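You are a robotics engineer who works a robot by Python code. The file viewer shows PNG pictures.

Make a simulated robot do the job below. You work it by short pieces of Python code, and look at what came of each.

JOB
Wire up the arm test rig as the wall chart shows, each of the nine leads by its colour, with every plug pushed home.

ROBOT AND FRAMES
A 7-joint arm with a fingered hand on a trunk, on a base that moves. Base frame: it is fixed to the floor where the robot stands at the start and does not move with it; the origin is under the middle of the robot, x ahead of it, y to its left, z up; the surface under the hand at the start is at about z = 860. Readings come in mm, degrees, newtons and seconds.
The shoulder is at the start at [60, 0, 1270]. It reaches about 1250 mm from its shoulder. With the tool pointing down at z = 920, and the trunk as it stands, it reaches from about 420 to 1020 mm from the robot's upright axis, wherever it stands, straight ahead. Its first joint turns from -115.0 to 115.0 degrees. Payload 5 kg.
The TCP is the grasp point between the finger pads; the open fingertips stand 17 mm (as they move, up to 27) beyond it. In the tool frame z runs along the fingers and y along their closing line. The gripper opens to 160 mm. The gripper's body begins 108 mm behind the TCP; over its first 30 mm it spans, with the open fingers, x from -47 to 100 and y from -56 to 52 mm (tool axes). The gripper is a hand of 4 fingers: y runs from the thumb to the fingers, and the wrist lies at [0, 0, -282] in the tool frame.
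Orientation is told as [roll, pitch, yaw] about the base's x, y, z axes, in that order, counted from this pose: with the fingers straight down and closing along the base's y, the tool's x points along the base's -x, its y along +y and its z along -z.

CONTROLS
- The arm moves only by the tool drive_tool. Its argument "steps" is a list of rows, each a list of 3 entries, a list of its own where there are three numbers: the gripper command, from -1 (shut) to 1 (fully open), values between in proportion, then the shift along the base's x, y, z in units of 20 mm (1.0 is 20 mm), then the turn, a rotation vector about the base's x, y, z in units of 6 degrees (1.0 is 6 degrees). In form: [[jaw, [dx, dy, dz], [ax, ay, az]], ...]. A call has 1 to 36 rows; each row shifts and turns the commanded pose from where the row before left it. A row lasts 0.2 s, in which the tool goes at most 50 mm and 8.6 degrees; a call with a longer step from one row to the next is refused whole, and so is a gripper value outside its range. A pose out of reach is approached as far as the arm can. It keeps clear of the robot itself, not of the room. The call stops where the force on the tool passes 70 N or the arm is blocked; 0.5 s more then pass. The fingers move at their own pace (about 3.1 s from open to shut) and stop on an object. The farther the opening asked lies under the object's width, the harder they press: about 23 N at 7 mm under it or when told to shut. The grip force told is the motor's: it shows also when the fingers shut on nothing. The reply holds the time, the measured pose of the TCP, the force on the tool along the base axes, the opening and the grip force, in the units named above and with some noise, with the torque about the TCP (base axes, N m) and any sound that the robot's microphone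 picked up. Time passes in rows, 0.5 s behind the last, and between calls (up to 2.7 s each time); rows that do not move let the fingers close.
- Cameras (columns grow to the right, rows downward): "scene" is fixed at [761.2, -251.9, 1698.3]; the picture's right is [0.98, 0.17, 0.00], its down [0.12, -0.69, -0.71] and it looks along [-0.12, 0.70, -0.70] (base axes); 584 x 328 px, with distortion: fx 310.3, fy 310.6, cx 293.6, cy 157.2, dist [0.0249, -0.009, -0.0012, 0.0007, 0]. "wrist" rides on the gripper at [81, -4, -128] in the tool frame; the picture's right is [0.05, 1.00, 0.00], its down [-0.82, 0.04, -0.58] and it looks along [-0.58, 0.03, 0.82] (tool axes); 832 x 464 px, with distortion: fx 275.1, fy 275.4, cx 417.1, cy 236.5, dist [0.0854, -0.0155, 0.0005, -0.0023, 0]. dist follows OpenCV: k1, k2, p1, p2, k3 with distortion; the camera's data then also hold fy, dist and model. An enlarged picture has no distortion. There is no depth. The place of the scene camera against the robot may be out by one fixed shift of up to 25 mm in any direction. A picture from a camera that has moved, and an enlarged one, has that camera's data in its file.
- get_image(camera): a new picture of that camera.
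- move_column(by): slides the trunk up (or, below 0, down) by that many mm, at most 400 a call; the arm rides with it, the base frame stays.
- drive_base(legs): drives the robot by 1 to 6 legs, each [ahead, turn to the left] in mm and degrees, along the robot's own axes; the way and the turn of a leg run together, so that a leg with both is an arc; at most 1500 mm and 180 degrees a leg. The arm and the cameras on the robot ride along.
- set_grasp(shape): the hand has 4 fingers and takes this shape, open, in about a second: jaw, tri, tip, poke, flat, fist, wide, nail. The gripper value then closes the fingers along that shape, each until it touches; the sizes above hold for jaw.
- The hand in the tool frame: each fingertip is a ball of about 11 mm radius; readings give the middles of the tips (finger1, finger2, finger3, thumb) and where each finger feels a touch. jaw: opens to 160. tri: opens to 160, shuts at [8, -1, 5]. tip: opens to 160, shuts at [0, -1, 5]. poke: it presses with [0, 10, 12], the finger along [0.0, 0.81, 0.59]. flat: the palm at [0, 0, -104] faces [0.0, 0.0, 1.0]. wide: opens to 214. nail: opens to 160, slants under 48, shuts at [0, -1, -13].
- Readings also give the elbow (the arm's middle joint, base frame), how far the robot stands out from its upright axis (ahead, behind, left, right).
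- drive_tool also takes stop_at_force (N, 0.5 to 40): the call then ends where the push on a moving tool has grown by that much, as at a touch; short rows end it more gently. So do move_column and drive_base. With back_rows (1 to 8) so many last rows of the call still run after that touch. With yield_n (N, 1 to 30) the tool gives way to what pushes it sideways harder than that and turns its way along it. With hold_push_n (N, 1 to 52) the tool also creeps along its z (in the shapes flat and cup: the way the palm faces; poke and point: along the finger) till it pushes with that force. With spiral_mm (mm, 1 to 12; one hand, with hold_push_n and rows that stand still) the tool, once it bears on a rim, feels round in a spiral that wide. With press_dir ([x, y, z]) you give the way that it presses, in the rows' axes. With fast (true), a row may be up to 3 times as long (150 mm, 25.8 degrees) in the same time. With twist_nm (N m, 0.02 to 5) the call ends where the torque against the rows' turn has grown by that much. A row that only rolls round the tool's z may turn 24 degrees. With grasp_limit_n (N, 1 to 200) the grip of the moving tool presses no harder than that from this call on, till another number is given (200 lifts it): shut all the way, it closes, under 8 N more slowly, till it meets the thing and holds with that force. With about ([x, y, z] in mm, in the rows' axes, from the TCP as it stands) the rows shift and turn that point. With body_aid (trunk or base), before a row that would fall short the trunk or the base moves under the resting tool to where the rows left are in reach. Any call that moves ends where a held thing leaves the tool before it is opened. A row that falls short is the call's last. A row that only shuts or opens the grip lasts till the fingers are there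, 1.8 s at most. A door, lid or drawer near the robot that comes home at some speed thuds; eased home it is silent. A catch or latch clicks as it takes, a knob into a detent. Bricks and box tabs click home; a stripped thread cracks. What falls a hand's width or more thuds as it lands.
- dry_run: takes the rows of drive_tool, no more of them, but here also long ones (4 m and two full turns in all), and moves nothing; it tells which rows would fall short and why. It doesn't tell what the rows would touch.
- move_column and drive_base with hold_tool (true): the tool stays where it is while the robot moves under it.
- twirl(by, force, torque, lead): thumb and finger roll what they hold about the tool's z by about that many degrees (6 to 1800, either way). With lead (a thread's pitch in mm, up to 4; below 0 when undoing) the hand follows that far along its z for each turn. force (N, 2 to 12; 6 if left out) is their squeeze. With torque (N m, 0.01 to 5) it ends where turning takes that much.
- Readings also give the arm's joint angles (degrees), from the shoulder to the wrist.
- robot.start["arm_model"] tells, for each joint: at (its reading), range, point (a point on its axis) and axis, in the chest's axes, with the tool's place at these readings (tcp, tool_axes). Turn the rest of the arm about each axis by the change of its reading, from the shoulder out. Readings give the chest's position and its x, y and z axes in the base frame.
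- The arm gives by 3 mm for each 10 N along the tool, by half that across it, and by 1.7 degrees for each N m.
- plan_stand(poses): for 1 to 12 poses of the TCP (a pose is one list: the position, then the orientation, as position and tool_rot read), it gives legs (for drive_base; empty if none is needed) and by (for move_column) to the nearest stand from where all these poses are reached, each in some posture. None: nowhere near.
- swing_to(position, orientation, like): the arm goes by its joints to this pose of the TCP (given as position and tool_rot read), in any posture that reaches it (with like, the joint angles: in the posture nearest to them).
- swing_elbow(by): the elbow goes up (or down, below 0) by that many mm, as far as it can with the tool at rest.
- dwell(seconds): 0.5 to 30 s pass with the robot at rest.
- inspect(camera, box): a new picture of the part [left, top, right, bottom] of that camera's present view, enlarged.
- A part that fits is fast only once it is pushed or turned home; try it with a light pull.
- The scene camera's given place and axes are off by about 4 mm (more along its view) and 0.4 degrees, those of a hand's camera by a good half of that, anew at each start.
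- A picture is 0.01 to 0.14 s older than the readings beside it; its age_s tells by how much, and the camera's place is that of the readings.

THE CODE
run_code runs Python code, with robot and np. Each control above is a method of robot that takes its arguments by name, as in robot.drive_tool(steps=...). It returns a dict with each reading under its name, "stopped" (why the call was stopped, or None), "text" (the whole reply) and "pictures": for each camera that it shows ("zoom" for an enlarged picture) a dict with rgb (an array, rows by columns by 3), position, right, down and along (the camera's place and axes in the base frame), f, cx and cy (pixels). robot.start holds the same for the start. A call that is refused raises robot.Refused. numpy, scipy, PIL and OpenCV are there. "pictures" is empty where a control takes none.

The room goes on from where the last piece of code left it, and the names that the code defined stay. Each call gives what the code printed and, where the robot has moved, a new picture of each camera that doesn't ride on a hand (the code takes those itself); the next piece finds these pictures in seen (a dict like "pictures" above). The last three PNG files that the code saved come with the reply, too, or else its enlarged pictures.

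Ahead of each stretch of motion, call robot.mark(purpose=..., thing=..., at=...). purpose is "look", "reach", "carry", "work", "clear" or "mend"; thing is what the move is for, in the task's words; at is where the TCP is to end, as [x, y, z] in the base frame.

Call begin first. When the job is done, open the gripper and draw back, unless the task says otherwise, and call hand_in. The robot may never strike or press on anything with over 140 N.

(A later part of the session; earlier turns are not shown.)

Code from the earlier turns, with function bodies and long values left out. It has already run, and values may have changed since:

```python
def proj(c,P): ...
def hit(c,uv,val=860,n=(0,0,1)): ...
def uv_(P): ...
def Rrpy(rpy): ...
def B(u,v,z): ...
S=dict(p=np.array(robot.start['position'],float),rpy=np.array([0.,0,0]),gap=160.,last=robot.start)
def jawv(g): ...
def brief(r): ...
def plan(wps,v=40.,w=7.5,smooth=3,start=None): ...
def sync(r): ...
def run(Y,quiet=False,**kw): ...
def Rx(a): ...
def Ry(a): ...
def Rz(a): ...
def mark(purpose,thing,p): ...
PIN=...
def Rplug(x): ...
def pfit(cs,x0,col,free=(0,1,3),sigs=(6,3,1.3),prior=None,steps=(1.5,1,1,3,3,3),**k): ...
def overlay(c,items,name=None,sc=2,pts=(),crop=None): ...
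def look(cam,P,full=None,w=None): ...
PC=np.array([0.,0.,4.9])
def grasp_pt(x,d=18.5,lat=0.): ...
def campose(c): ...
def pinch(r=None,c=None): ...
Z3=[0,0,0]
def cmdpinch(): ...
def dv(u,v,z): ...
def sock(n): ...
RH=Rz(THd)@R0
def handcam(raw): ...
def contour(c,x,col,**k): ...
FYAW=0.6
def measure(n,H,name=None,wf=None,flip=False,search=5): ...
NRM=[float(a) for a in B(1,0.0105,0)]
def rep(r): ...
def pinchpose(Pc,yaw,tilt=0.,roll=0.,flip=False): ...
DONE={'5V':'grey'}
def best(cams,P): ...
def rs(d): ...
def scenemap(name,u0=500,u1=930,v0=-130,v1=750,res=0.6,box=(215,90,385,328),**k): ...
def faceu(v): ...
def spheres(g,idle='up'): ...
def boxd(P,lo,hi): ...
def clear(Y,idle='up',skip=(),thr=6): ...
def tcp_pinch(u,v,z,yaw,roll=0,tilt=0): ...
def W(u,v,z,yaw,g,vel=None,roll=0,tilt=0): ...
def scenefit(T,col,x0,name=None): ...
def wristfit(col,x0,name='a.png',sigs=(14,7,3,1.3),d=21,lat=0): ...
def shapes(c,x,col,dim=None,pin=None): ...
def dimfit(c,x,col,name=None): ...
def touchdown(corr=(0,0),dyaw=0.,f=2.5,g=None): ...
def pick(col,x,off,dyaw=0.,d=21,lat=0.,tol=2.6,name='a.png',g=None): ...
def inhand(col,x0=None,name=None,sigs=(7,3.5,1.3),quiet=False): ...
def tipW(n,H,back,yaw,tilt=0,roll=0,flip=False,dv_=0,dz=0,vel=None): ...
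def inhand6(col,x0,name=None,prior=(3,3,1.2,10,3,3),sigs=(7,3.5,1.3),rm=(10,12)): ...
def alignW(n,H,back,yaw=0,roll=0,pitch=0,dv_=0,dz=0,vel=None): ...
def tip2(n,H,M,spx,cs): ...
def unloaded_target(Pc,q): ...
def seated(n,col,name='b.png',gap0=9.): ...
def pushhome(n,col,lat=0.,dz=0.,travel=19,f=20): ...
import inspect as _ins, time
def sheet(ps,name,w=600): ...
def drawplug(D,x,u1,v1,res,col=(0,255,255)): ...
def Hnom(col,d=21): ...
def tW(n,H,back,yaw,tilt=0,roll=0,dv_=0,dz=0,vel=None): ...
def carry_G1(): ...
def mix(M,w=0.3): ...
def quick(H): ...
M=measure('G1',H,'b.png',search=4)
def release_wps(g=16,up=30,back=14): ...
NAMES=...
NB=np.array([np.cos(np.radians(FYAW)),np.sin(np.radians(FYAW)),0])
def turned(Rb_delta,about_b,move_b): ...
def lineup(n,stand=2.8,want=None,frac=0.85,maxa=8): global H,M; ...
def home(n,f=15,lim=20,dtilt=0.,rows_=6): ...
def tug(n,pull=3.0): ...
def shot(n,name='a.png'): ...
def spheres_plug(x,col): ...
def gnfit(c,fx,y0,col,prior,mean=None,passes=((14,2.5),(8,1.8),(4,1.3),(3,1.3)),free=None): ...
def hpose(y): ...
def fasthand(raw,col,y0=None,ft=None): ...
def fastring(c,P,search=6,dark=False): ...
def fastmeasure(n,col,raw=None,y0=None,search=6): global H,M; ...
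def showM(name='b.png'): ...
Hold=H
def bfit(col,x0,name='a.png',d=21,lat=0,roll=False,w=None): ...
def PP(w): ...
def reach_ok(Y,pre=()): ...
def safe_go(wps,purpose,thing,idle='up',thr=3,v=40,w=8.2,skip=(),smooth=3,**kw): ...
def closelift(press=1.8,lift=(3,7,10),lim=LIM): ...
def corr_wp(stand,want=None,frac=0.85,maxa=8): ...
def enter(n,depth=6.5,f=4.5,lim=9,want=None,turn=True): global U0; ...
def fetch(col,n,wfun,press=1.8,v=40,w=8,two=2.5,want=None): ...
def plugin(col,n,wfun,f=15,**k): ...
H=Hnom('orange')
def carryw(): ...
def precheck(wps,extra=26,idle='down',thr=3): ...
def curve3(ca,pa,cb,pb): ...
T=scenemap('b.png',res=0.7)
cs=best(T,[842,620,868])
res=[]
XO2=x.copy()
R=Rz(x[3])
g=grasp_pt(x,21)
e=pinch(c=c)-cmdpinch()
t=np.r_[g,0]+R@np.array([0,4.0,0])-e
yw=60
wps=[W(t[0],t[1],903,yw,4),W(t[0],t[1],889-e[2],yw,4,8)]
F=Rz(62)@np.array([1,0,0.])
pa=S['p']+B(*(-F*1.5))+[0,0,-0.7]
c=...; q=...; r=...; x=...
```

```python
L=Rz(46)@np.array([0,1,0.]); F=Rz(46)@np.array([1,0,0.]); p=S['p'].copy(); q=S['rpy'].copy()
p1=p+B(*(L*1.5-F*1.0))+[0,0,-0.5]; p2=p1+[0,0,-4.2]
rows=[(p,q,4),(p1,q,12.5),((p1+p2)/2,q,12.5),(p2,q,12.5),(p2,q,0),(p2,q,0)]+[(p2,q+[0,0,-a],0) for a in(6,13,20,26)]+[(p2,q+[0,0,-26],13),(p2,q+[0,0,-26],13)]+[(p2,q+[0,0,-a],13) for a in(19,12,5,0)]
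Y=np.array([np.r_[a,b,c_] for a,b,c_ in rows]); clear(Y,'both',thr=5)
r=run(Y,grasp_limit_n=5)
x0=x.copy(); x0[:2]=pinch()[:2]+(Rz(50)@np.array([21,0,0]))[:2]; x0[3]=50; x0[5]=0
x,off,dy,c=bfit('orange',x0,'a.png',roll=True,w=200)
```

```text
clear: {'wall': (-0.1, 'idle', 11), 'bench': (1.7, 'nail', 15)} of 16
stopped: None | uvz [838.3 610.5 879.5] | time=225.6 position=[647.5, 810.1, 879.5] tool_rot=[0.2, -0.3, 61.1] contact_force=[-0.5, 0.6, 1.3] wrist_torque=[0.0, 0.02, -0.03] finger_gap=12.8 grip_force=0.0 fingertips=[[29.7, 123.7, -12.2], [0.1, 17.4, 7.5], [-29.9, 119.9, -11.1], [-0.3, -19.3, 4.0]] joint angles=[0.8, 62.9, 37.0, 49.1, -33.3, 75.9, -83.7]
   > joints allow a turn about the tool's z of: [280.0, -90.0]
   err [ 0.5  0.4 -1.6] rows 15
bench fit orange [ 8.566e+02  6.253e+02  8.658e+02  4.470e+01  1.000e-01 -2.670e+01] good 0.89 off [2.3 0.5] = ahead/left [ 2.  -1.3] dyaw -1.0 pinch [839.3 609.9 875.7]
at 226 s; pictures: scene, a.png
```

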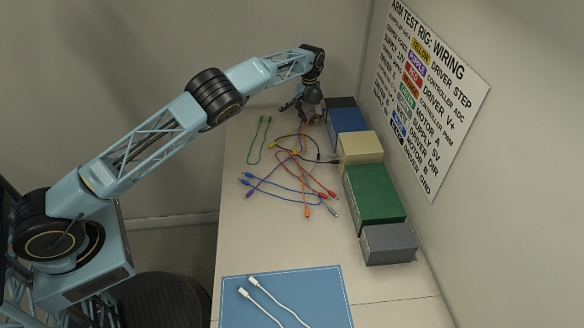

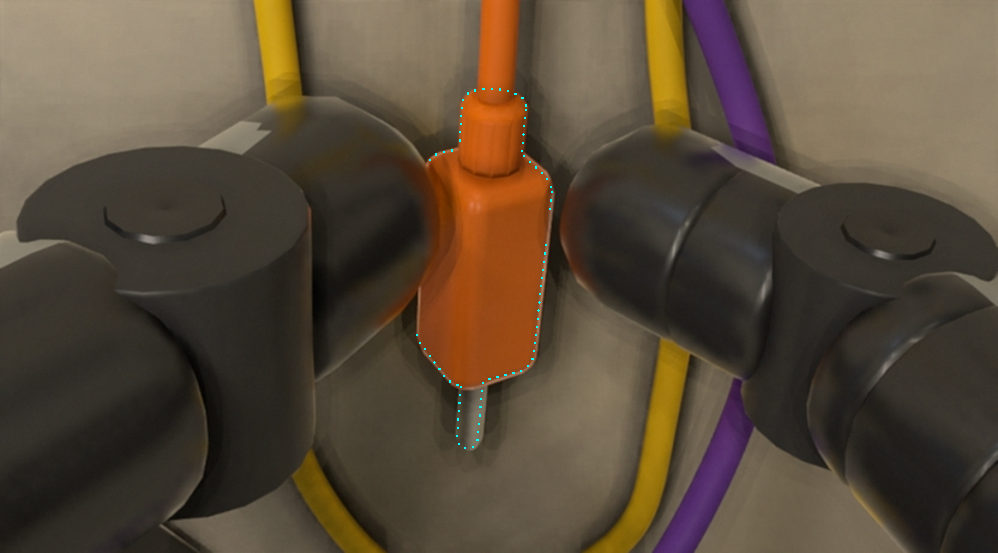

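```python
L=Rz(x[3])@np.array([0,1,0.]); F=Rz(x[3])@np.array([1,0,0.]); p=S['p'].copy(); q=S['rpy']+[0,0,-1]
pa=p+B(*(L*1+F*1))+[0,0,6]; pb=p+B(*(L*3.5+F*2))+[0,0,11.5]
mark('mend','the dropped orange plug, press it flat',p)
r=run(np.array([np.r_[p,S['rpy'],13],np.r_[pa,q,14],np.r_[pb,q,10],np.r_[pb,q,4]]),quiet=True)
r=run(plan([(pb+[0,0,-8],q,4,1.3)],smooth=1),stop_at_force=2.0); print(pinch().round(1))
if r['stopped']:
    p=S['p'].copy(); q=S['rpy'].copy()
    Y=np.array([np.r_[p+B(*(-L*a+[0,0,-b])),q,4] for a,b in ((0,0),(2.3,1.3),(4.5,2.8),(6.3,4.2),(4,4.4),(2,4.5))])
    r=run(Y)
    x0=x.copy(); x0[5]=0
    x,off,dy,c=bfit('orange',x0,'a.png',roll=True,w=200)
```

```text
stopped: stopped in row 7: the force on the tool changed by as much as was asked; the commanded pose now lies on the row's line, as far along as the tool got | uvz [838.4 614.6 885.4] | time=229.3 position=[646.5, 814.0, 885.4] tool_rot=[0.1, -0.1, 60.5] contact_force=[0.3, 0.2, 1.7] wrist_torque=[-0.01, 0.0, 0.02] finger_gap=6.1 grip_force=0.1 fingertips=[[29.9, 125.3, -15.2], [-0.4, 11.8, 5.7], [-29.5, 125.2, -15.2], [-0.2, -15.1, 2.8]] joint angles=[0.2, 63.1, 36.7, 47.9, -33.1, 76.7, -83.3]
   > touch: [-, -, -, [0.0, -6.4, 12.0]]
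   > joints allow a turn about the tool's z of: [280.0, -90.0]
   > stopped in row 7: the force on the tool changed by as much as was asked; the commanded pose now lies on the row's line, as far along as the tool got
   err [0. 0. 0.] rows 7
[838.4 614.6 880.5]
stopped: None | uvz [840.4 611.5 882.4] | time=230.8 position=[649.3, 811.6, 882.4] tool_rot=[0.2, -0.1, 60.5] contact_force=[0.6, -1.8, 2.9] wrist_torque=[-0.03, -0.02, -0.02] finger_gap=4.1 grip_force=0.0 fingertips=[[29.9, 125.3, -15.2], [0.1, 13.3, 5.7], [-29.5, 125.2, -15.2], [-0.5, -15.4, 4.2]] joint angles=[0.3, 63.2, 36.6, 47.9, -33.0, 76.5, -83.4]
   > touch: [-, [-0.1, 6.7, 13.5], -, [0.6, -6.9, 12.3]]
   > joints allow a turn about the tool's z of: [280.0, -90.0]
   err [ 1.1 -1.4  1.5] rows 5
bench fit orange [855.7 625.5 866.   45.7  -0.   49.2] good 0.95 off [-1.1 -1.4] = ahead/left [-1.8 -0.2] dyaw 0.5 pinch [842.2 611.9 877.8]
at 231 s; pictures: scene, a.png
```

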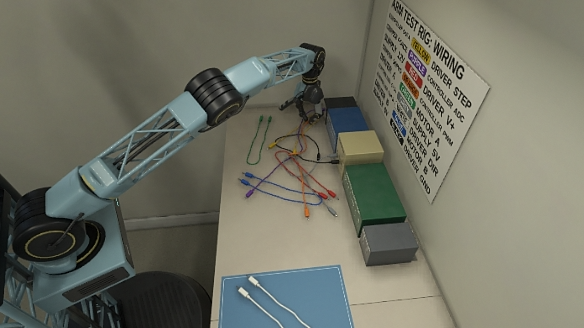

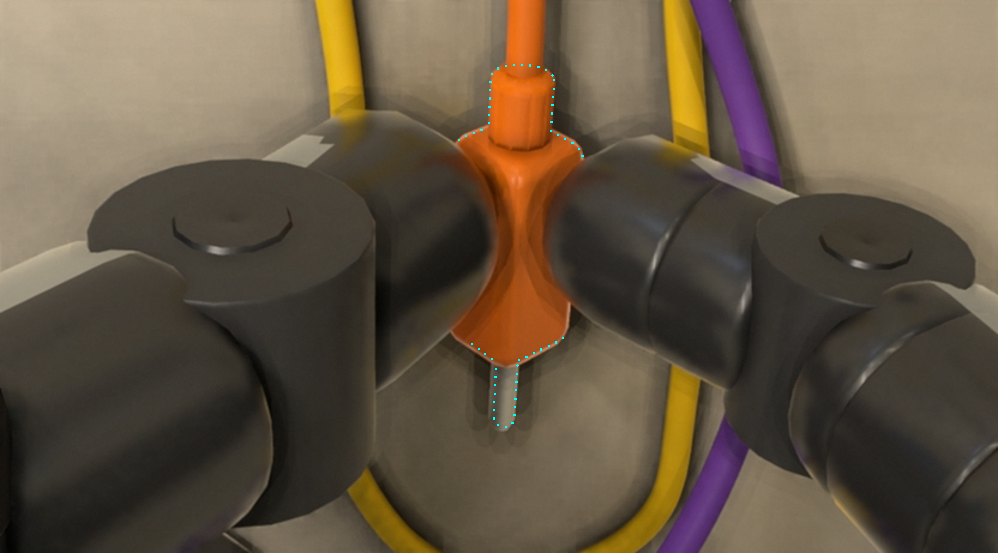

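```python
L=Rz(x[3])@np.array([0,1,0.]); F=Rz(x[3])@np.array([1,0,0.]); p=S['p'].copy(); q=S['rpy'].copy()
pa=p+B(*(-F*0.5))+[0,0,5]; pb=p+B(*(L*7.4-F*1.8))+[0,0,11.5]
r=run(np.array([np.r_[p,q,4],np.r_[pa,q,4],np.r_[(pa+pb)/2+[0,0,2],q,4],np.r_[pb,q,4]]),quiet=True)
r=run(plan([(pb+[0,0,-7],q,4,1.3)],smooth=1),stop_at_force=2.0)
x,off,dy,c=bfit('orange',x,'b.png',roll=True,w=200)
def touches(r):
    l=[l for l in r['text'].split('\n') if l.startswith('touch')]
    return eval(l[0].split(':',1)[1].replace('-,','None,').replace('-]','None]')) if l else [None]*4
tt=touches(r)[3]; hgt=None if tt is None else pinch(c=c)[2]+4.9-tt[2]-860.2; print('contact height',hgt)
if hgt and hgt>15.3:
    p=S['p'].copy(); q=S['rpy'].copy()
    Y=[np.r_[p+B(*(-L*17*np.sin(t)+[0,0,-17*(1-np.cos(t))-0.7*min(1,t*3)])),q,4] for t in np.radians([0,10,20,30,39,46])]
    Y+=[Y[-1]+np.r_[B(*(L*a)),0,0,0,0] for a in(3,6.5,9.5)]
    r=run(np.array(Y)); x0=x.copy(); x0[:3]+=L*3.5; x0[5]=0
    x,off,dy,c=bfit('orange',x0,'a.png',roll=True,w=200)
```

```text
stopped: stopped in row 4: the force on the tool changed by as much as was asked; the commanded pose now lies on the row's line, as far along as the tool got | uvz [833.9 617.6 892.2] | time=233.2 position=[641.4, 815.8, 892.2] tool_rot=[0.1, -0.1, 60.5] contact_force=[0.2, -0.4, 1.1] wrist_torque=[-0.03, -0.03, 0.01] finger_gap=4.6 grip_force=0.1 fingertips=[[29.9, 125.3, -15.2], [0.5, 13.0, 5.6], [-29.5, 125.2, -15.2], [-0.6, -14.2, 3.9]] joint angles=[0.1, 62.3, 36.6, 48.7, -32.7, 76.7, -82.8]
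   > touch: [-, -, -, [0.3, -9.4, 14.2]]
   > joints allow a turn about the tool's z of: [280.0, -90.0]
   > stopped in row 4: the force on the tool changed by as much as was asked; the commanded pose now lies on the row's line, as far along as the tool got
   err [0. 0. 0.] rows 6
bench fit orange [855.  624.  866.1  43.8   0.   48.1] good 0.97 off [ 5.8 -6.3] = ahead/left [-0.2 -8.6] dyaw -1.3 pinch [834.1 615.8 885.8]
contact height 16.32883934763197
stopped: None | uvz [835.2 613.6 885.5] | time=235.3 position=[643.7, 812.2, 885.5] tool_rot=[0.1, -0.1, 60.5] contact_force=[2.1, -0.2, 2.1] wrist_torque=[-0.04, -0.01, 0.0] finger_gap=2.6 grip_force=0.1 fingertips=[[29.9, 125.3, -15.2], [0.5, 13.0, 5.6], [-29.5, 125.2, -15.2], [-0.2, -15.7, 4.9]] joint angles=[0.3, 62.4, 36.4, 49.1, -32.7, 76.0, -82.9]
   > touch: [-, -, -, [0.3, -7.1, 12.9]]
   > joints allow a turn about the tool's z of: [280.0, -90.0]
   err [-0.1 -2.3 -0.8] rows 8
bench fit orange [ 8.498e+02  6.282e+02  8.653e+02  4.800e+01 -2.000e-01 -2.400e+00] good 0.96 off [-0.5 -1.9] = ahead/left [-1.8 -0.9] dyaw 2.8 pinch [836.2 614.6 880.8]
at 235 s; pictures: scene, b.png, a.png
```

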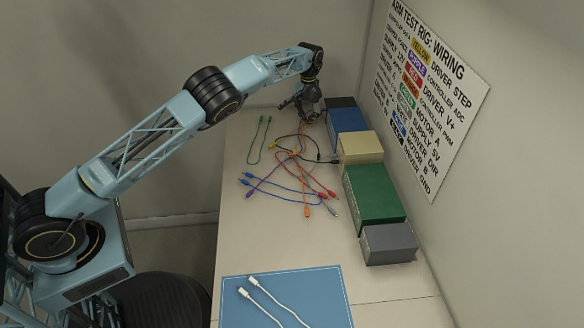

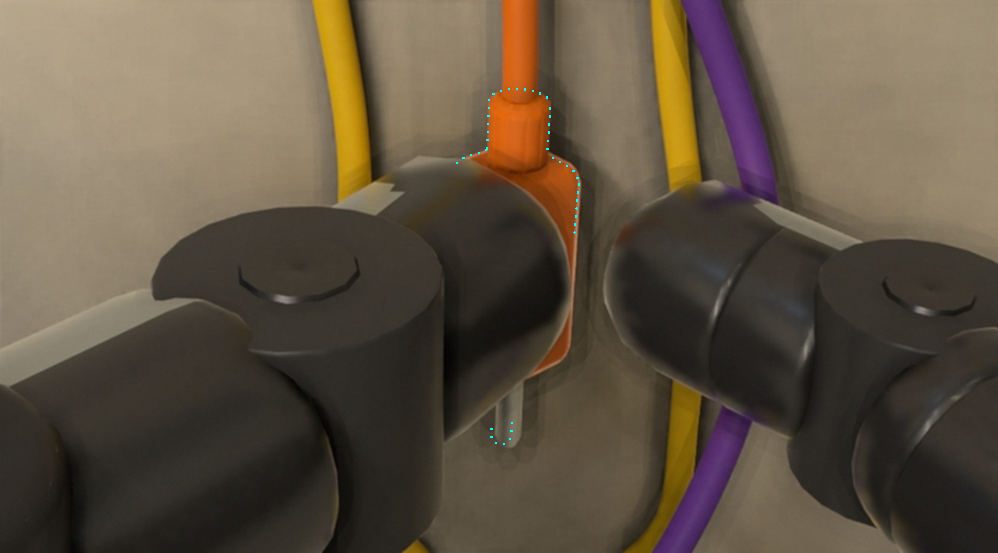

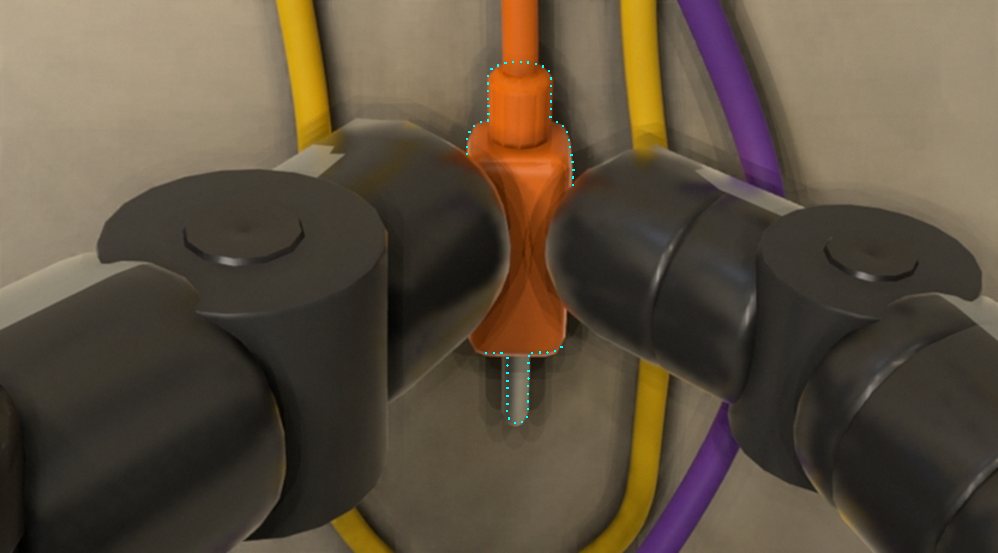

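```python
src=_ins.getsource(gnfit).replace("good=float((wt*(np.abs(res)<1.5)).sum()/wt.sum())","good=float((wt*(np.abs(res)<1.5)).sum()/np.array([1,.5,.5])[part].sum())"); exec(src)
def fasthand(raw,col,y0=None,ft=None):
    h=handcam(raw); h['mask']=[]; ft=ft or S['last']['fingertips']
    for P,rr in ((ft[1],12.6),(ft[3],15.0)):
        q,Z=proj(h,RH@np.array([0,P[1],P[2]+.5])); h['mask'].append((q,rr*h['f']/Z))
    mean=np.array([21.3,-0.6,0,-2,-13.1,0]); pr=(3,1.2,5,8,0.8,10)
    c=[gnfit(h,hpose,mean+[dd,0,0,pp,0,0] if y0 is None else y0,col,pr,mean) for dd,pp in (((0,2),(0,-5),(0,-12),(0,8),(-2.5,0)) if y0 is None else ((0,0),))]
    y,g=max(c,key=lambda t:t[1]); x=hpose(y); tip=x[:3]+Rplug(x)@np.array([PIN[col][0],0,0])
    print('in hand: d %.1f lat %.2f yaw %.1f pitch %.1f z %.1f roll %.1f'%tuple(y),'good',[round(t[1],2) for t in c],'tip',tip.round(1))
    return dict(y=y,x=x,col=col,raw=raw,tip=tip,h=h,good=g)
t0=time.time(); _=fasthand(H['raw'],'orange',ft=[0,[0.1,15.1,6.2],0,[0.1,-15.9,4.0]]); _=fasthand(Hold['raw'],'orange',ft=[0,[0.2,12.9,5.9],0,[0.3,-16.8,3.4]]); print(time.time()-t0)
L=Rz(46)@np.array([0,1,0.]); F=Rz(46)@np.array([1,0,0.]); p=S['p'].copy(); q=S['rpy']+[0,0,1.5]
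Y=np.array([np.r_[p,S['rpy'],4]]+[np.r_[p+B(*(-L*a-F*f_+[0,0,-b])),q,g_] for a,f_,b,g_ in((1.2,0,1.0,4),(1.8,0,2.6,4),(2.0,0.6,4.8,9.3),(2.0,1.2,5.6,9.3))])
r=run(Y)
x,off,dy,c=bfit('orange',x,'a.png',roll=True,w=200)
```

```text
in hand: d 21.1 lat -0.31 yaw 1.7 pitch -12.5 z -13.3 roll -7.3 good [0.26, 0.5, 0.51, 0.25, 0.52] tip [ 33.2   0.7 -20.8]
in hand: d 21.8 lat -0.69 yaw 1.2 pitch -6.1 z -13.2 roll 2.8 good [0.5, 0.5, 0.5, 0.49, 0.48] tip [ 35.2   0.1 -17. ]
0.9742939472198486
stopped: None | uvz [834.6 612.9 880.4] | time=236.6 position=[643.3, 811.4, 880.4] tool_rot=[0.1, -0.3, 61.5] contact_force=[0.1, -0.6, -0.4] wrist_torque=[0.01, 0.03, -0.01] finger_gap=13.7 grip_force=0.2 fingertips=[[30.3, 124.0, -15.4], [0.1, 15.0, 5.7], [-29.7, 123.2, -15.3], [-0.2, -18.9, 4.7]] joint angles=[0.5, 62.6, 36.4, 49.6, -32.8, 75.5, -83.8]
   > touch: [-, [-1.4, 6.3, 8.4], -, [1.0, -7.2, 5.8]]
   > joints allow a turn about the tool's z of: [280.0, -90.0]
   err [-1.7 -1.1 -0.3] rows 4
bench fit orange [ 8.502e+02  6.291e+02  8.654e+02  5.200e+01 -2.000e-01 -3.300e+00] good 0.50 off [ 1.1 -0.8] = ahead/left [-0.  -1.4] dyaw 5.8 pinch [836.2 613.4 875.6]
at 237 s; pictures: scene, a.png
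```

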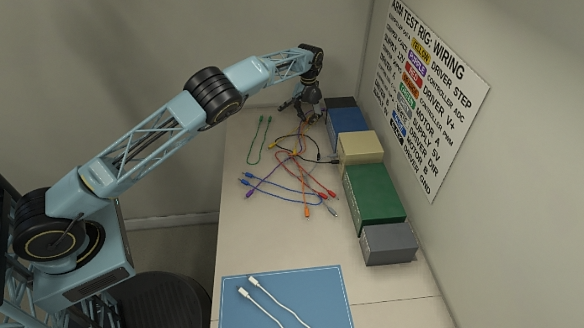

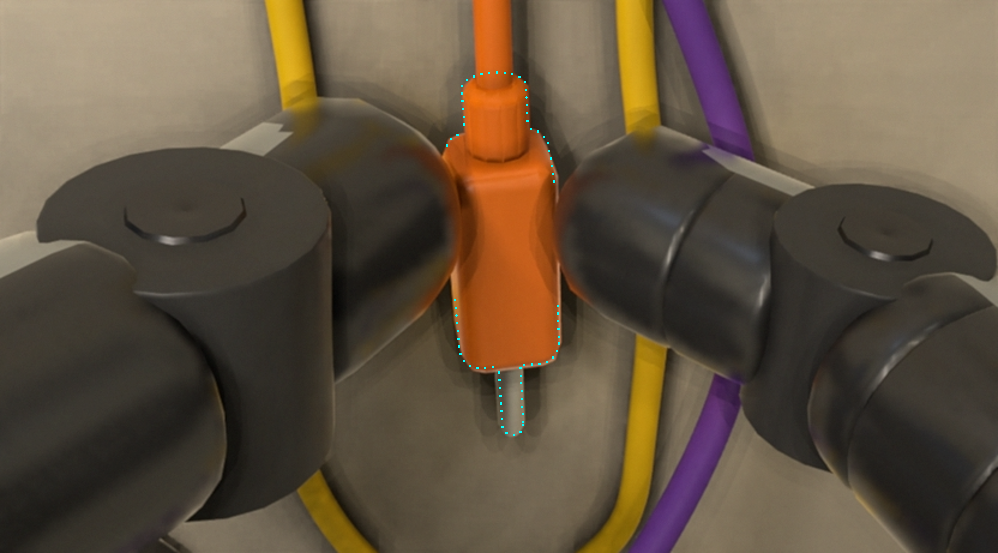

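```python
exec(_ins.getsource(fastmeasure).replace("H['good']>0.55","H['good']>0.36"))
LIM=12
def closelift(press=1.8,lift=(3,7,10),lim=None,dyaw=0.,side=(0,0)):
    g=S['gap']; n=2
    rows=[[jawv(g),dv(side[0],side[1],-press),[0,0,dyaw/6]],[jawv(g if g<14 else 11),Z3,Z3]]+[[-1,Z3,Z3]]*n+[[-1,dv(0,0,h),Z3] for h in lift]
    r=robot.drive_tool(steps=rows,grasp_limit_n=lim or LIM); S['last']=r; S['gap']=0.; sync(r)
    print('lifted: t',r['time'],'stopped',r['stopped'],'gap',r['finger_gap'],'grip',r['grip_force'],r['fingertips'],touches(r)); return r
def fetch(col,n,wfun,press=2.3,v=40,w=8,two=2.5,want=None,dyaw=0.,side=(0,0)):
    mark('carry',f'{col} plug to {NAMES[n]}',wfun()[-1][0])
    r=closelift(press=press,dyaw=dyaw,side=side)
    if r['stopped'] or r['finger_gap']<4: print('NO HOLD'); return False
    r=run(plan(wfun(),v=v,w=w),quiet=True); print('carried: t',r['time'],'stopped',r['stopped'],'gap',r['finger_gap'],'force',uv_(r['contact_force']).round(1),touches(r))
    if r['stopped'] or r['finger_gap']<3 or 'out of reach' in r['text']: print('CARRY ENDED'); return False
    if not fastmeasure(n,col): print('MEASURE DOUBTFUL'); return False
    e=mix(M)
    if not 2<e[0]<18 or np.hypot(e[1],e[2])>12: print('FAR OFF'); return False
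    if np.hypot(e[1],e[2])>two:
        p,q=corr_wp(3.0,want); r=run(plan([(p,q,0)],v=4.5,w=4,smooth=1),quiet=True)
        if r['stopped']: brief(r); return False
        if not fastmeasure(n,col,y0=H['y'],search=4): print('MEASURE DOUBTFUL'); return False
    return True
def plugin(col,n,wfun,f=15,**k):
    ok=fetch(col,n,wfun,**k)
    if ok and enter(n,lim=13)>3.0 and S['last']['finger_gap']>3:
        if home(n,f=f): tug(n)
    if ok or 'h' in H: showM('b.png')
    shot(n)
H=Hnom('orange')
def carryw():
    c0=cmdpinch()
    return [W(c0[0]+4,c0[1]-1,903,40,0,15,roll=6),tW('G2',H,20,8,2,19,2,6),tW('G2',H,8.5,0,2,21,1.2,vel=12)]
if precheck(carryw()): plugin('orange','G2',carryw,press=2.8,dyaw=4,two=3.5)
```

```text
clear: {} of 9
10 rows
lifted: t 239.0 stopped None gap 5.9 grip 11.9 [[30.4, 94.1, 4.1], [0.4, 8.7, 3.7], [-29.3, 95.0, 4.3], [0.2, -12.6, 2.1]] [None, [-0.4, 3.8, 13.5], None, [0.0, -3.2, 8.8]]
carried: t 241.3 stopped None gap 5.6 force [-0.3  0.3  0.3] [None, [0.1, 4.2, 14.1], None, [0.3, -4.1, 9.5]]
in hand: d 21.2 lat -1.60 yaw 0.8 pitch -8.4 z -13.2 roll -0.6 good [0.28, 0.33, 0.32, 0.13, 0.34] tip [ 34.1  -1.1 -18.3]
ring [911.3 613.9 901.8] R 7.67 score 83 | by ring [ 7.92 -1.79  5.7 ] by plane [ 7.5  -1.96  6.12] | axis yaw 3.0 pitch -5.9 | 0.51s
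MEASURE DOUBTFUL
at 242 s; pictures: scene, b.png, a.png
```

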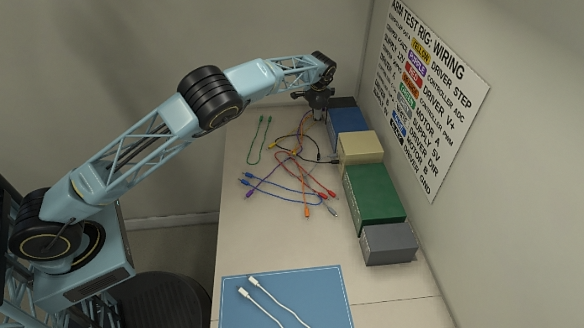

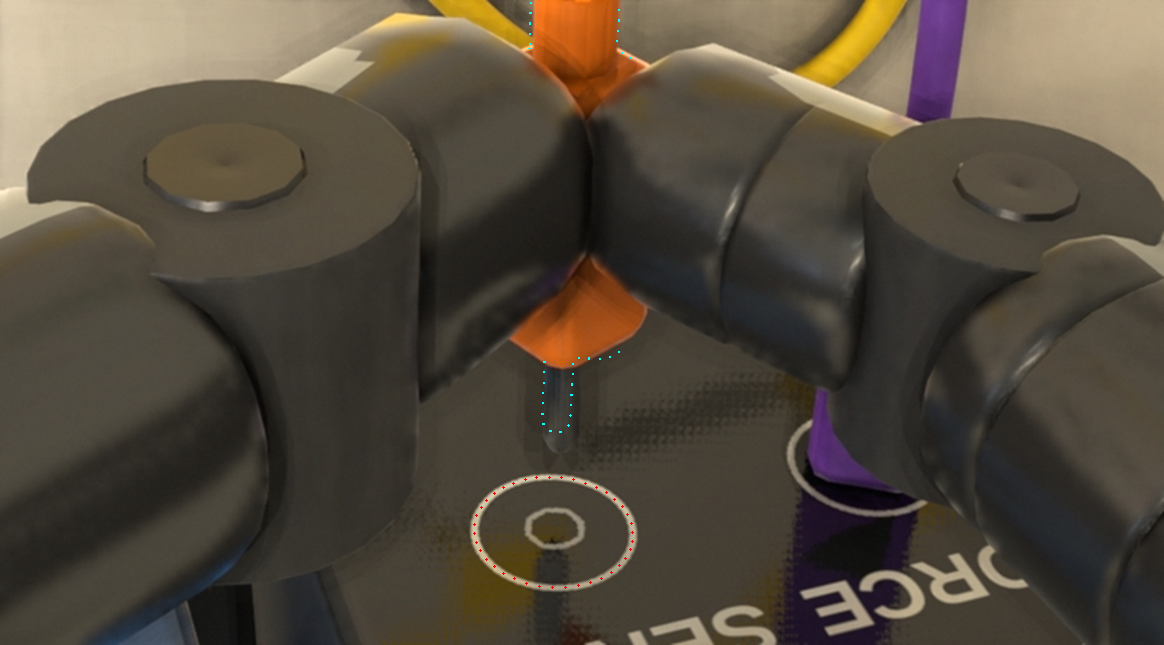

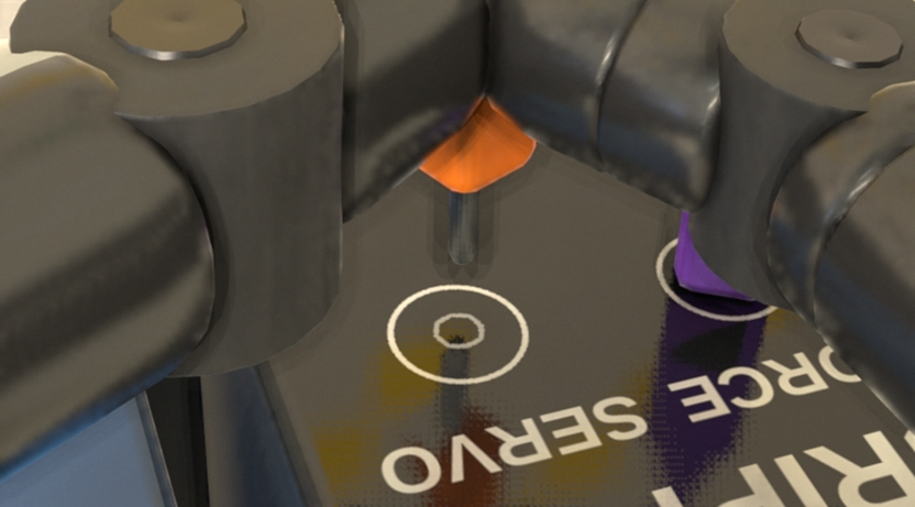

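```python
h=H['h']; h2=dict(h); h2['mask']=[]
for P,rr in (((0,9.5,5.5),10.3),((0,-12.6,4.5),12.2),((0,16,-6),11),((0,-20,-8),13)):
    q,Z=proj(h,RH@np.array(P,float)); h2['mask'].append((q,rr*h['f']/Z))
def hpose2(y): return np.r_[np.array([0,y[1],y[4]])+Rz(y[2])@Ry(-y[3])@np.array([y[0],0,0]),y[2],y[3],y[5]]
res=[]
for z_ in(-14,-16.5):
  for pp in(-8,0,6):
    for ro in (40,55):
        m_=np.array([21.3,-1,0,pp,z_,ro]); y,gd=gnfit(h2,hpose2,m_,'orange',(3,2,5,8,2.0,15),np.array([21.3,-1,0,0,-15.5,ro])); xx=hpose2(y); res.append((gd,y)); print(round(gd,2),y.round(1),(xx[:3]+Rplug(xx)@np.array([14.2,0,0])).round(1))
y=max(res,key=lambda t:t[0])[1]; overlay(h2,[(hpose2(y),'orange')],'b.png',1.4)
```

```text
0.39 [ 20.7  -1.5   0.7  -0.3 -15.8  41.6] [ 34.9  -1.  -15.9]
0.39 [ 20.4  -1.5   0.7   0.2 -15.8  53.2] [ 34.6  -1.1 -15.7]
0.39 [ 20.6  -1.5   0.7  -0.1 -15.7  42.3] [ 34.8  -1.1 -15.7]
0.42 [ 20.5  -1.5   0.7   0.1 -15.8  50.3] [ 34.7  -1.1 -15.7]
0.39 [ 20.6  -1.5   0.7   0.3 -15.7  42.3] [ 34.8  -1.1 -15.5]
0.42 [ 20.5  -1.5   0.7   0.4 -15.8  52.6] [ 34.7  -1.1 -15.6]
0.39 [ 20.6  -1.5   0.7  -0.1 -15.7  41.6] [ 34.8  -1.  -15.8]
0.39 [ 20.4  -1.5   0.7   0.  -15.8  52.7] [ 34.6  -1.1 -15.8]
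0.39 [ 20.6  -1.5   0.7  -0.  -15.7  42.6] [ 34.8  -1.  -15.7]
0.38 [ 20.4  -1.5   0.7   0.2 -15.9  54.2] [ 34.6  -1.1 -15.7]
0.37 [ 20.5  -1.5   0.7   0.8 -15.7  42.6] [ 34.7  -1.1 -15.2]
0.41 [ 20.5  -1.5   0.7   0.3 -15.8  52.6] [ 34.7  -1.1 -15.7]
at 242 s; pictures: b.png
```

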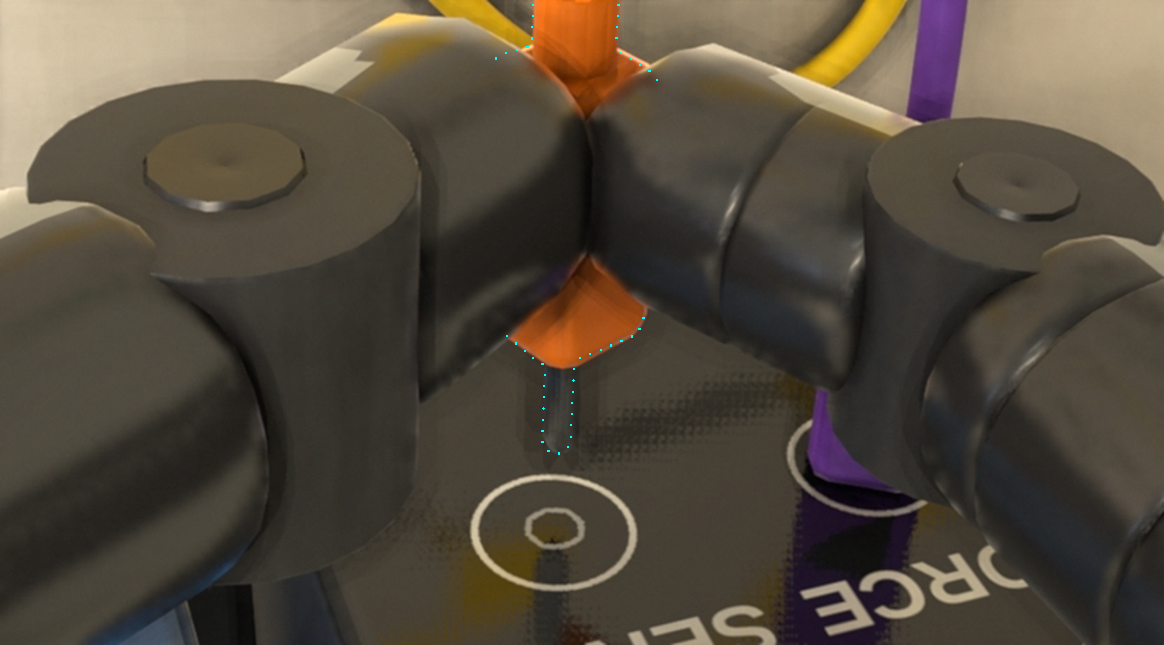

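```python
YD=y.copy(); MASKD=h2['mask']
def diamondhand(raw,col,y0=None,ft=None):
    h=handcam(raw); h['mask']=MASKD
    y,g=gnfit(h,hpose2,YD,col,(2,2,5,8,1.0,10),YD); x=hpose2(y); tip=x[:3]+Rplug(x)@np.array([PIN[col][0],0,0]); print('edge-on',y.round(1),round(g,2),tip.round(1))
    return dict(y=y,x=x,col=col,raw=raw,tip=tip,h=h,good=g+0.05)
_fh=fasthand; fasthand=diamondhand
try: ok=fastmeasure('G2','orange')
finally: fasthand=_fh
e=mix(M)
if ok and 3<e[0]<12 and np.hypot(e[1],e[2])<7:
    if enter('G2',lim=12,depth=7.5)>3.0 and S['last']['finger_gap']>2: brief(S['last'])
showM('b.png'); shot('G2')
```

```text
edge-on [ 20.4  -1.5   0.9   0.4 -15.8  52.5] 0.39 [ 34.6  -1.  -15.6]
ring [911.3 613.8 902. ] R 7.69 score 86 | by ring [ 7.2  -1.01  3.75] by plane [ 7.1  -1.06  3.85] | axis yaw 0.1 pitch 2.4 | 0.24s
enter: t 243.9 stopped stopped in row 7: the force on the tool changed by as much a depth 5.7 force [0.9 0.1 1.2] gap 5.1 False
stopped: stopped in row 7: the force on the tool changed by as much as was asked; the commanded pose now lies on the row's line, as far along as the tool got | uvz [881.1 608.4 914.4] | time=243.9 position=[689.3, 819.3, 914.4] tool_rot=[21.0, 0.0, 15.2] contact_force=[0.9, 0.3, 1.2] wrist_torque=[0.0, -0.02, -0.01] finger_gap=5.1 grip_force=11.8 fingertips=[[30.4, 94.1, 4.1], [0.0, 8.5, 4.2], [-29.9, 94.0, 3.6], [0.2, -12.6, 2.1]] joint angles=[10.0, 59.1, 38.0, 55.8, -16.8, 59.8, -49.4]
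   > touch: [-, [0.9, 5.3, 13.7], -, [0.0, -4.1, 9.0]]
   > joints allow a turn about the tool's z of: [250.0, -140.0]
   > stopped in row 7: the force on the tool changed by as much as was asked; the commanded pose now lies on the row's line, as far along as the tool got
at 244 s; pictures: scene, b.png, a.png
```

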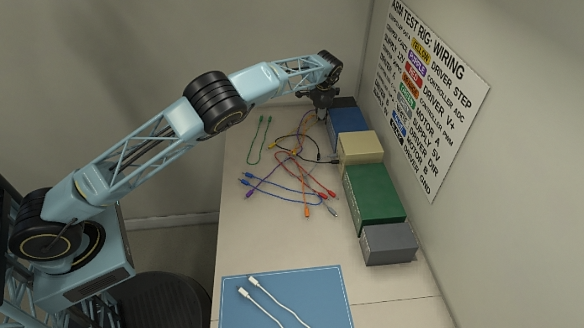

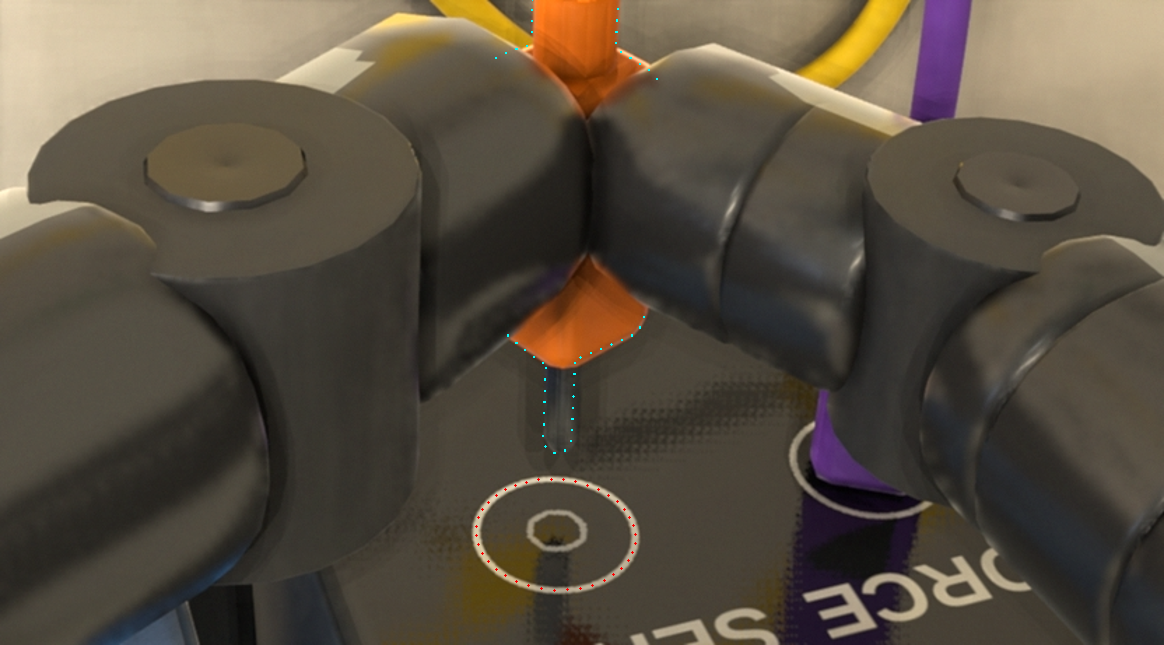

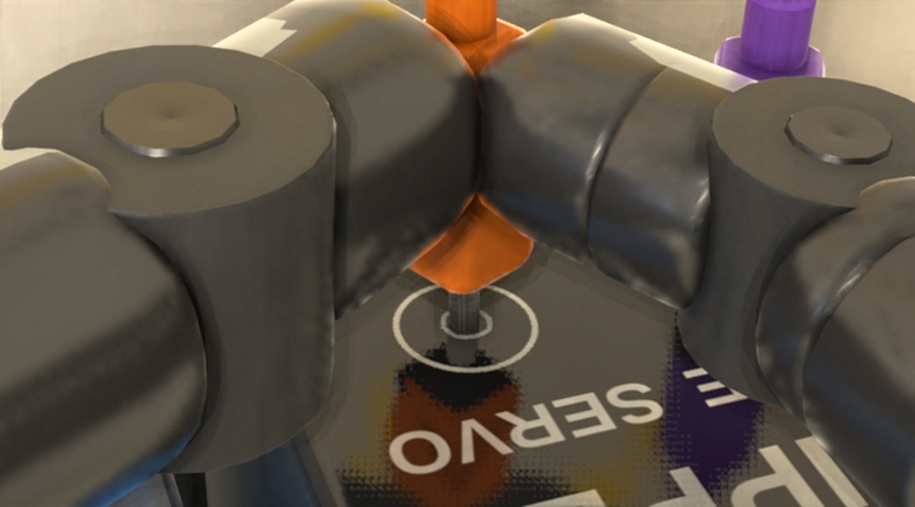

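```python
def press(n,travel,f=14,lim=16,step=2.2):
    k=int(np.ceil(travel/step)); p0=S['p'].copy()
    r=robot.drive_tool(steps=[[-1,dv(*(NB*travel/k)),Z3]]*k,stop_at_force=f,grasp_limit_n=lim); S['last']=r
    if r['stopped']: sync(r)
    else: S['p']=p0+B(*(NB*travel))
    print('press: t',r['time'],'stopped',r['stopped'] and r['stopped'][:50],'depth %.1f'%(uv_(r['position'])[0]-U0),'force',uv_(r['contact_force']).round(1),'gap',r['finger_gap'],touches(r),[l for l in r['text'].split('\n') if 'heard' in l])
    ok='snap' in r['text']
    if ok: DONE[n]=H['col']
    return ok
ok=press('G2',14.2-5.0+4,lim=14); shot('G2')
```

```text
press: t 245.8 stopped None depth 15.1 force [-7.3 -1.   2.2] gap 2.2 [None, [0.1, 5.3, 14.8], None, [-0.2, -2.6, 8.9]] []
at 246 s; pictures: scene, a.png
```

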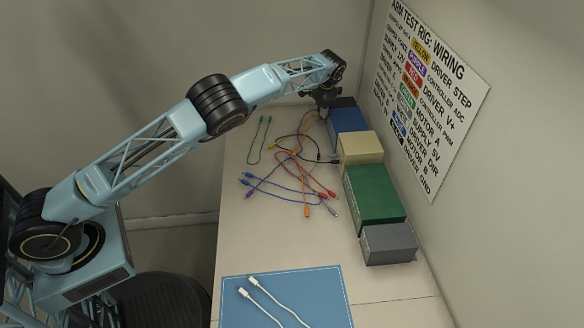

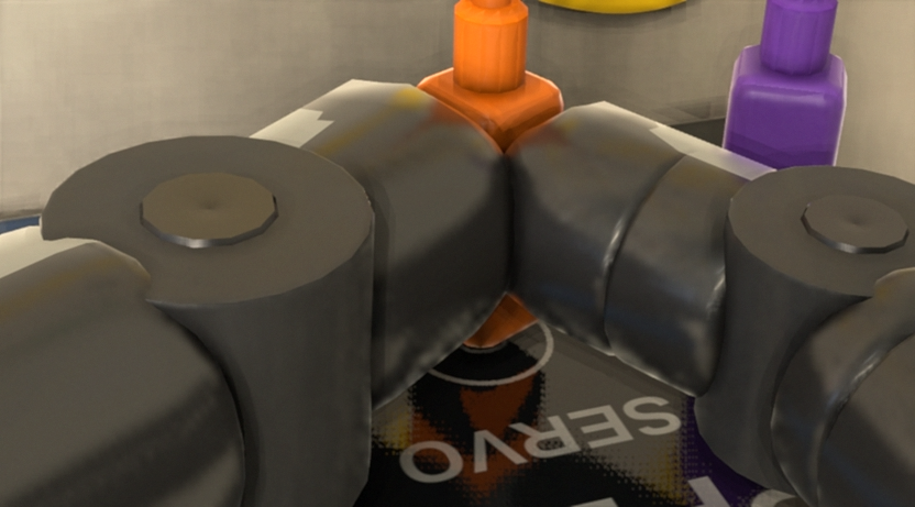

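```python
def seatfit(n,col,name='a.png',gaps=(0,2,4,7),rolls=(0,22,45,67),w=170):
    """how far the plug in socket n stands off the face, and where its rear is from the pinch"""
    c=look('wrist',sock(n)+[-14,0,0],w=w); pt,Rt=campose(c['raw']); ft=S['last']['fingertips']; c['mask']=[]
    for P,rr in ((ft[1],11.5),(ft[3],13.5)):
        for dy_,dz_ in ((0,1),(7,-11),(15,-22)):
            q,Z=proj(c,pt+Rt@np.array([0,P[1]+np.sign(P[1])*dy_,P[2]+dz_])); c['mask'].append((q,rr*c['f']/Z))
    f=fastring(c,sock(n),4,dark=n in('5V','0V','12V')); Q=f['P']
    fx=lambda y:np.array([Q[0]-y[0],Q[1]+y[1],Q[2]+y[2],FYAW+y[3],y[4],y[5]])
    res=[gnfit(c,fx,[g_,0,0,0,0,ro],col,(5,0.4,0.3,3,1.5,25)) for g_ in gaps for ro in rolls]
    y,gd=max(res,key=lambda t:t[1]); x=fx(y); rear=x[:3]+Rplug(x)@np.array([-27.3,0,0])
    print('seat',n,'ring',Q.round(1),'%.0f'%f['score'],'| gap %.1f yaw %.1f pitch %.1f roll %.0f good %.2f'%(y[0],y[3],y[4],y[5],gd),'| rear - pinch',(rear-pinch(c=c)).round(1))
    if name: overlay(c,[(x,col)],name,1.2)
    return y,rear-pinch(c=c)
y,rp=seatfit('G2','orange')
```

```text
seat G2 ring [911.3 616.  902. ] 14 | gap 3.2 yaw 0.1 pitch 0.2 roll 58 good 0.43 | rear - pinch [-10.4   2.9 -11.4]
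at 246 s; pictures: a.png
```

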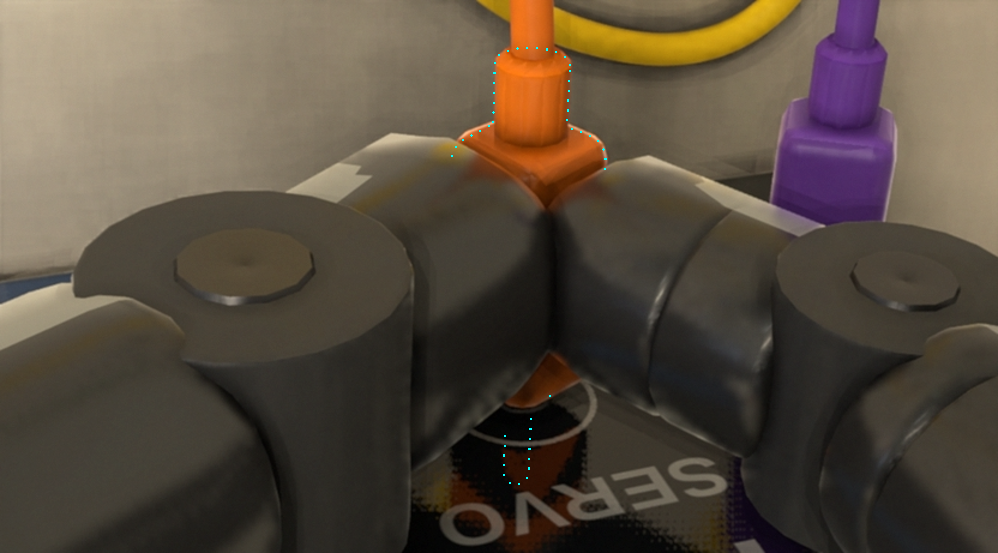

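```python
def behind(n,rp,dyaw=0.,dtilt=0.,g=12.5,back=12.5,dq=None):
    """from a hold on the plug: open, go behind its shoulder, shut"""
    act=np.array(S['last']['position']); p0=S['p'].copy(); q0=S['rpy'].copy(); p1=p0+B(*(NB*uv_(act-p0)[0]*0.9))
    Rn=(Rrpy(q0) if dq is None else Rrpy(dq)); q1=q0 if dq is None else np.array(dq)
    zt=uv_(Rn@np.array([0,0,1.])); tgt=rp+NB*-back-zt*0.5
    p3=p1+B(*tgt)+Rrpy(q0)@PC-Rn@PC; d=p3-p1; nb=np.array(NRM); p2=p1+nb*(d@nb)*0.8+(d-nb*(d@nb))*0.15
    Y=np.vstack([np.r_[p0,q0,0],np.r_[p1,q0,0],np.r_[p1,q0,g]])
    Y=np.vstack([Y,plan([(p2,(q0+q1)/2,g,7),(p3,q1,g,5)],w=6,smooth=1,start=(p1,q0,g))[1:],np.r_[p3,q1,0],np.r_[p3,q1,0]])
    return Y
def shove(n,col,f=18,lim=14):
    r=robot.drive_tool(steps=[[-1,dv(*(NB*0.8)),Z3]]*3+[[-1,Z3,Z3]]*4,hold_push_n=f,press_dir=NRM,grasp_limit_n=lim); S['last']=r; sync(r)
    ok='snap' in r['text']
    print('shove: t',r['time'],r['stopped'],'force',uv_(r['contact_force']).round(1),'pinch to face %.1f'%(sock(n)[0]-pinch()[0]),touches(r),'SNAP' if ok else 'no snap')
    if ok: DONE[n]=col
    return ok
Y=behind('G2',rp); bad=clear(Y,'both',thr=6)
if all(b[0]>0.5 for b in bad.values()):
    mark('work','orange plug into GRIPPER SERVO',Y[-1][:3]+B(7,0,0)); r=run(Y,grasp_limit_n=12)
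    y,rp=seatfit('G2','orange','b.png')
    if abs(rp[1])<2.5 and abs(rp[2])<3.5 and 7<rp[0]<17: ok=shove('G2','orange',f=16); y,rp=seatfit('G2','orange')
```

```text
clear: {'controller': (2.0, 'thumb', 0), 'gripper': (4.6, 'thumb', 0)} of 10
stopped: None | uvz [867.8 610.8 904.2] | time=249.7 position=[675.9, 818.1, 904.2] tool_rot=[21.1, 0.1, 15.3] contact_force=[0.4, -0.8, 0.9] wrist_torque=[0.02, 0.01, 0.0] finger_gap=0.0 grip_force=12.3 fingertips=[[29.6, 112.6, -3.5], [-0.2, 10.9, 7.1], [-30.3, 114.5, -5.6], [0.3, -12.5, 5.3]] joint angles=[10.2, 58.1, 37.8, 59.2, -16.6, 57.3, -48.6]
   > mean force: [0.1, -0.17, 0.74]
   > joints allow a turn about the tool's z of: [250.0, -140.0]
   err [-0.  -0.3  0.8] rows 9
seat G2 ring [911.3 615.8 898.7] 45 | gap 3.2 yaw -0.4 pitch 0.8 roll 61 good 0.55 | rear - pinch [13.8  1.8 -1.2]
shove: t 253.7 None force [-16.3  -2.2   1.3] pinch to face 37.3 [None, None, None, [-9.6, -8.5, 3.5]] SNAP
seat G2 ring [911.3 613.  901.3] 37 | gap 0.9 yaw -0.9 pitch -0.1 roll 60 good 0.56 | rear - pinch [8.7 0.3 0.7]
at 254 s; pictures: scene, b.png, a.png
```

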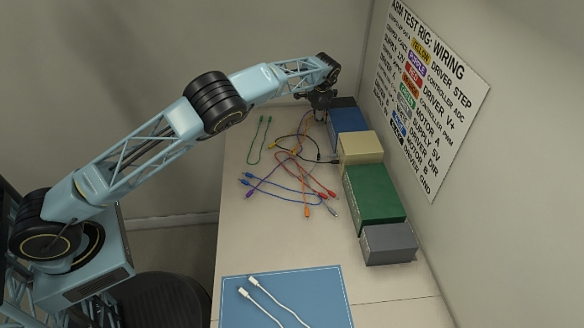

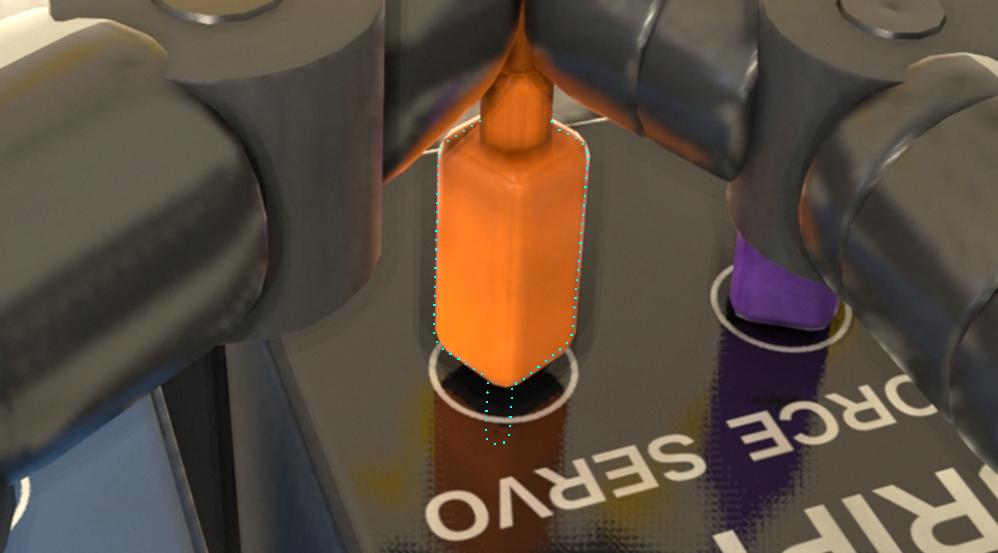

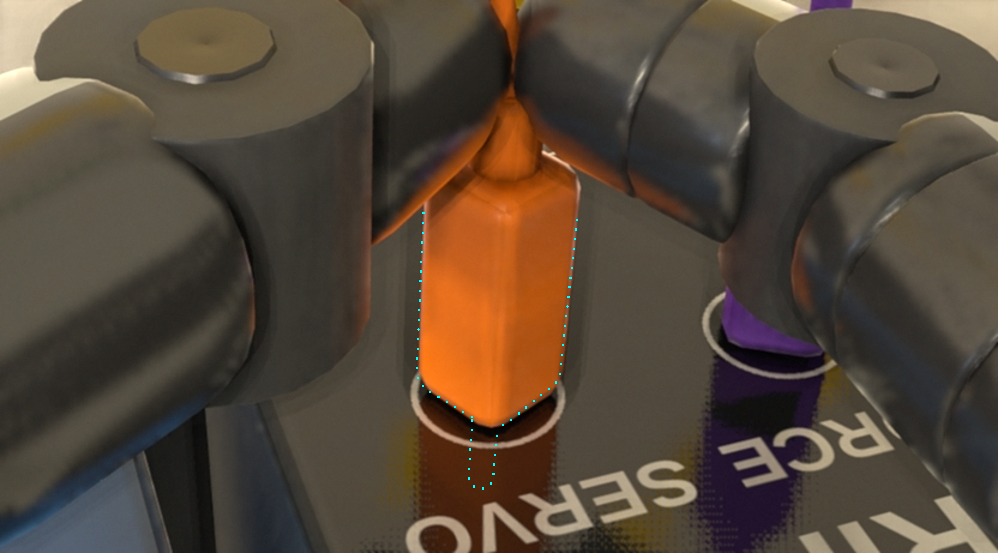

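```python
T=scenemap('a.png',res=0.7)
def sfit(col,x0,T_=None,rolls=(0,22,45,67),name=None):
    c=best(T_ or T,list(x0[:2])+[866]); res=[]
    x1,s=pfit(c,[x0[0],x0[1],866.2,x0[2],0,0],col,sigs=(20,10,5),steps=(1,1,1,3,3,3))
    for ro in rolls:
        def fx(y):
            a=np.radians((y[3]+45)%90-45); return np.array([y[0],y[1],860.2+6*(np.cos(a)+abs(np.sin(a))),y[2],0,y[3]])
        y,g=gnfit(c,fx,[x1[0],x1[1],x1[3],ro],col,(5,5,15,20),passes=((5,1.5),(3,1.0),(2,0.8))); res.append((g,fx(y)))
    g,x=max(res,key=lambda t:t[0]); x[5]=(x[5]+45)%90-45
    print('scene fit',col,x.round(1),[(round(a,2),round((b[5]+45)%90-45)) for a,b in res])
    if name: overlay(c,[(x,col)],name,4,crop=(x[:3],700,500))
    return x
XO1=sfit('orange',[776,130,-88],name='b.png')
```

```text
scene fit orange [775.6 130.1 866.6 -90.9   0.    3.8] [(0.58, 4), (0.58, 8), (0.34, 44), (0.58, 0)]
at 254 s; pictures: a.png, b.png
```

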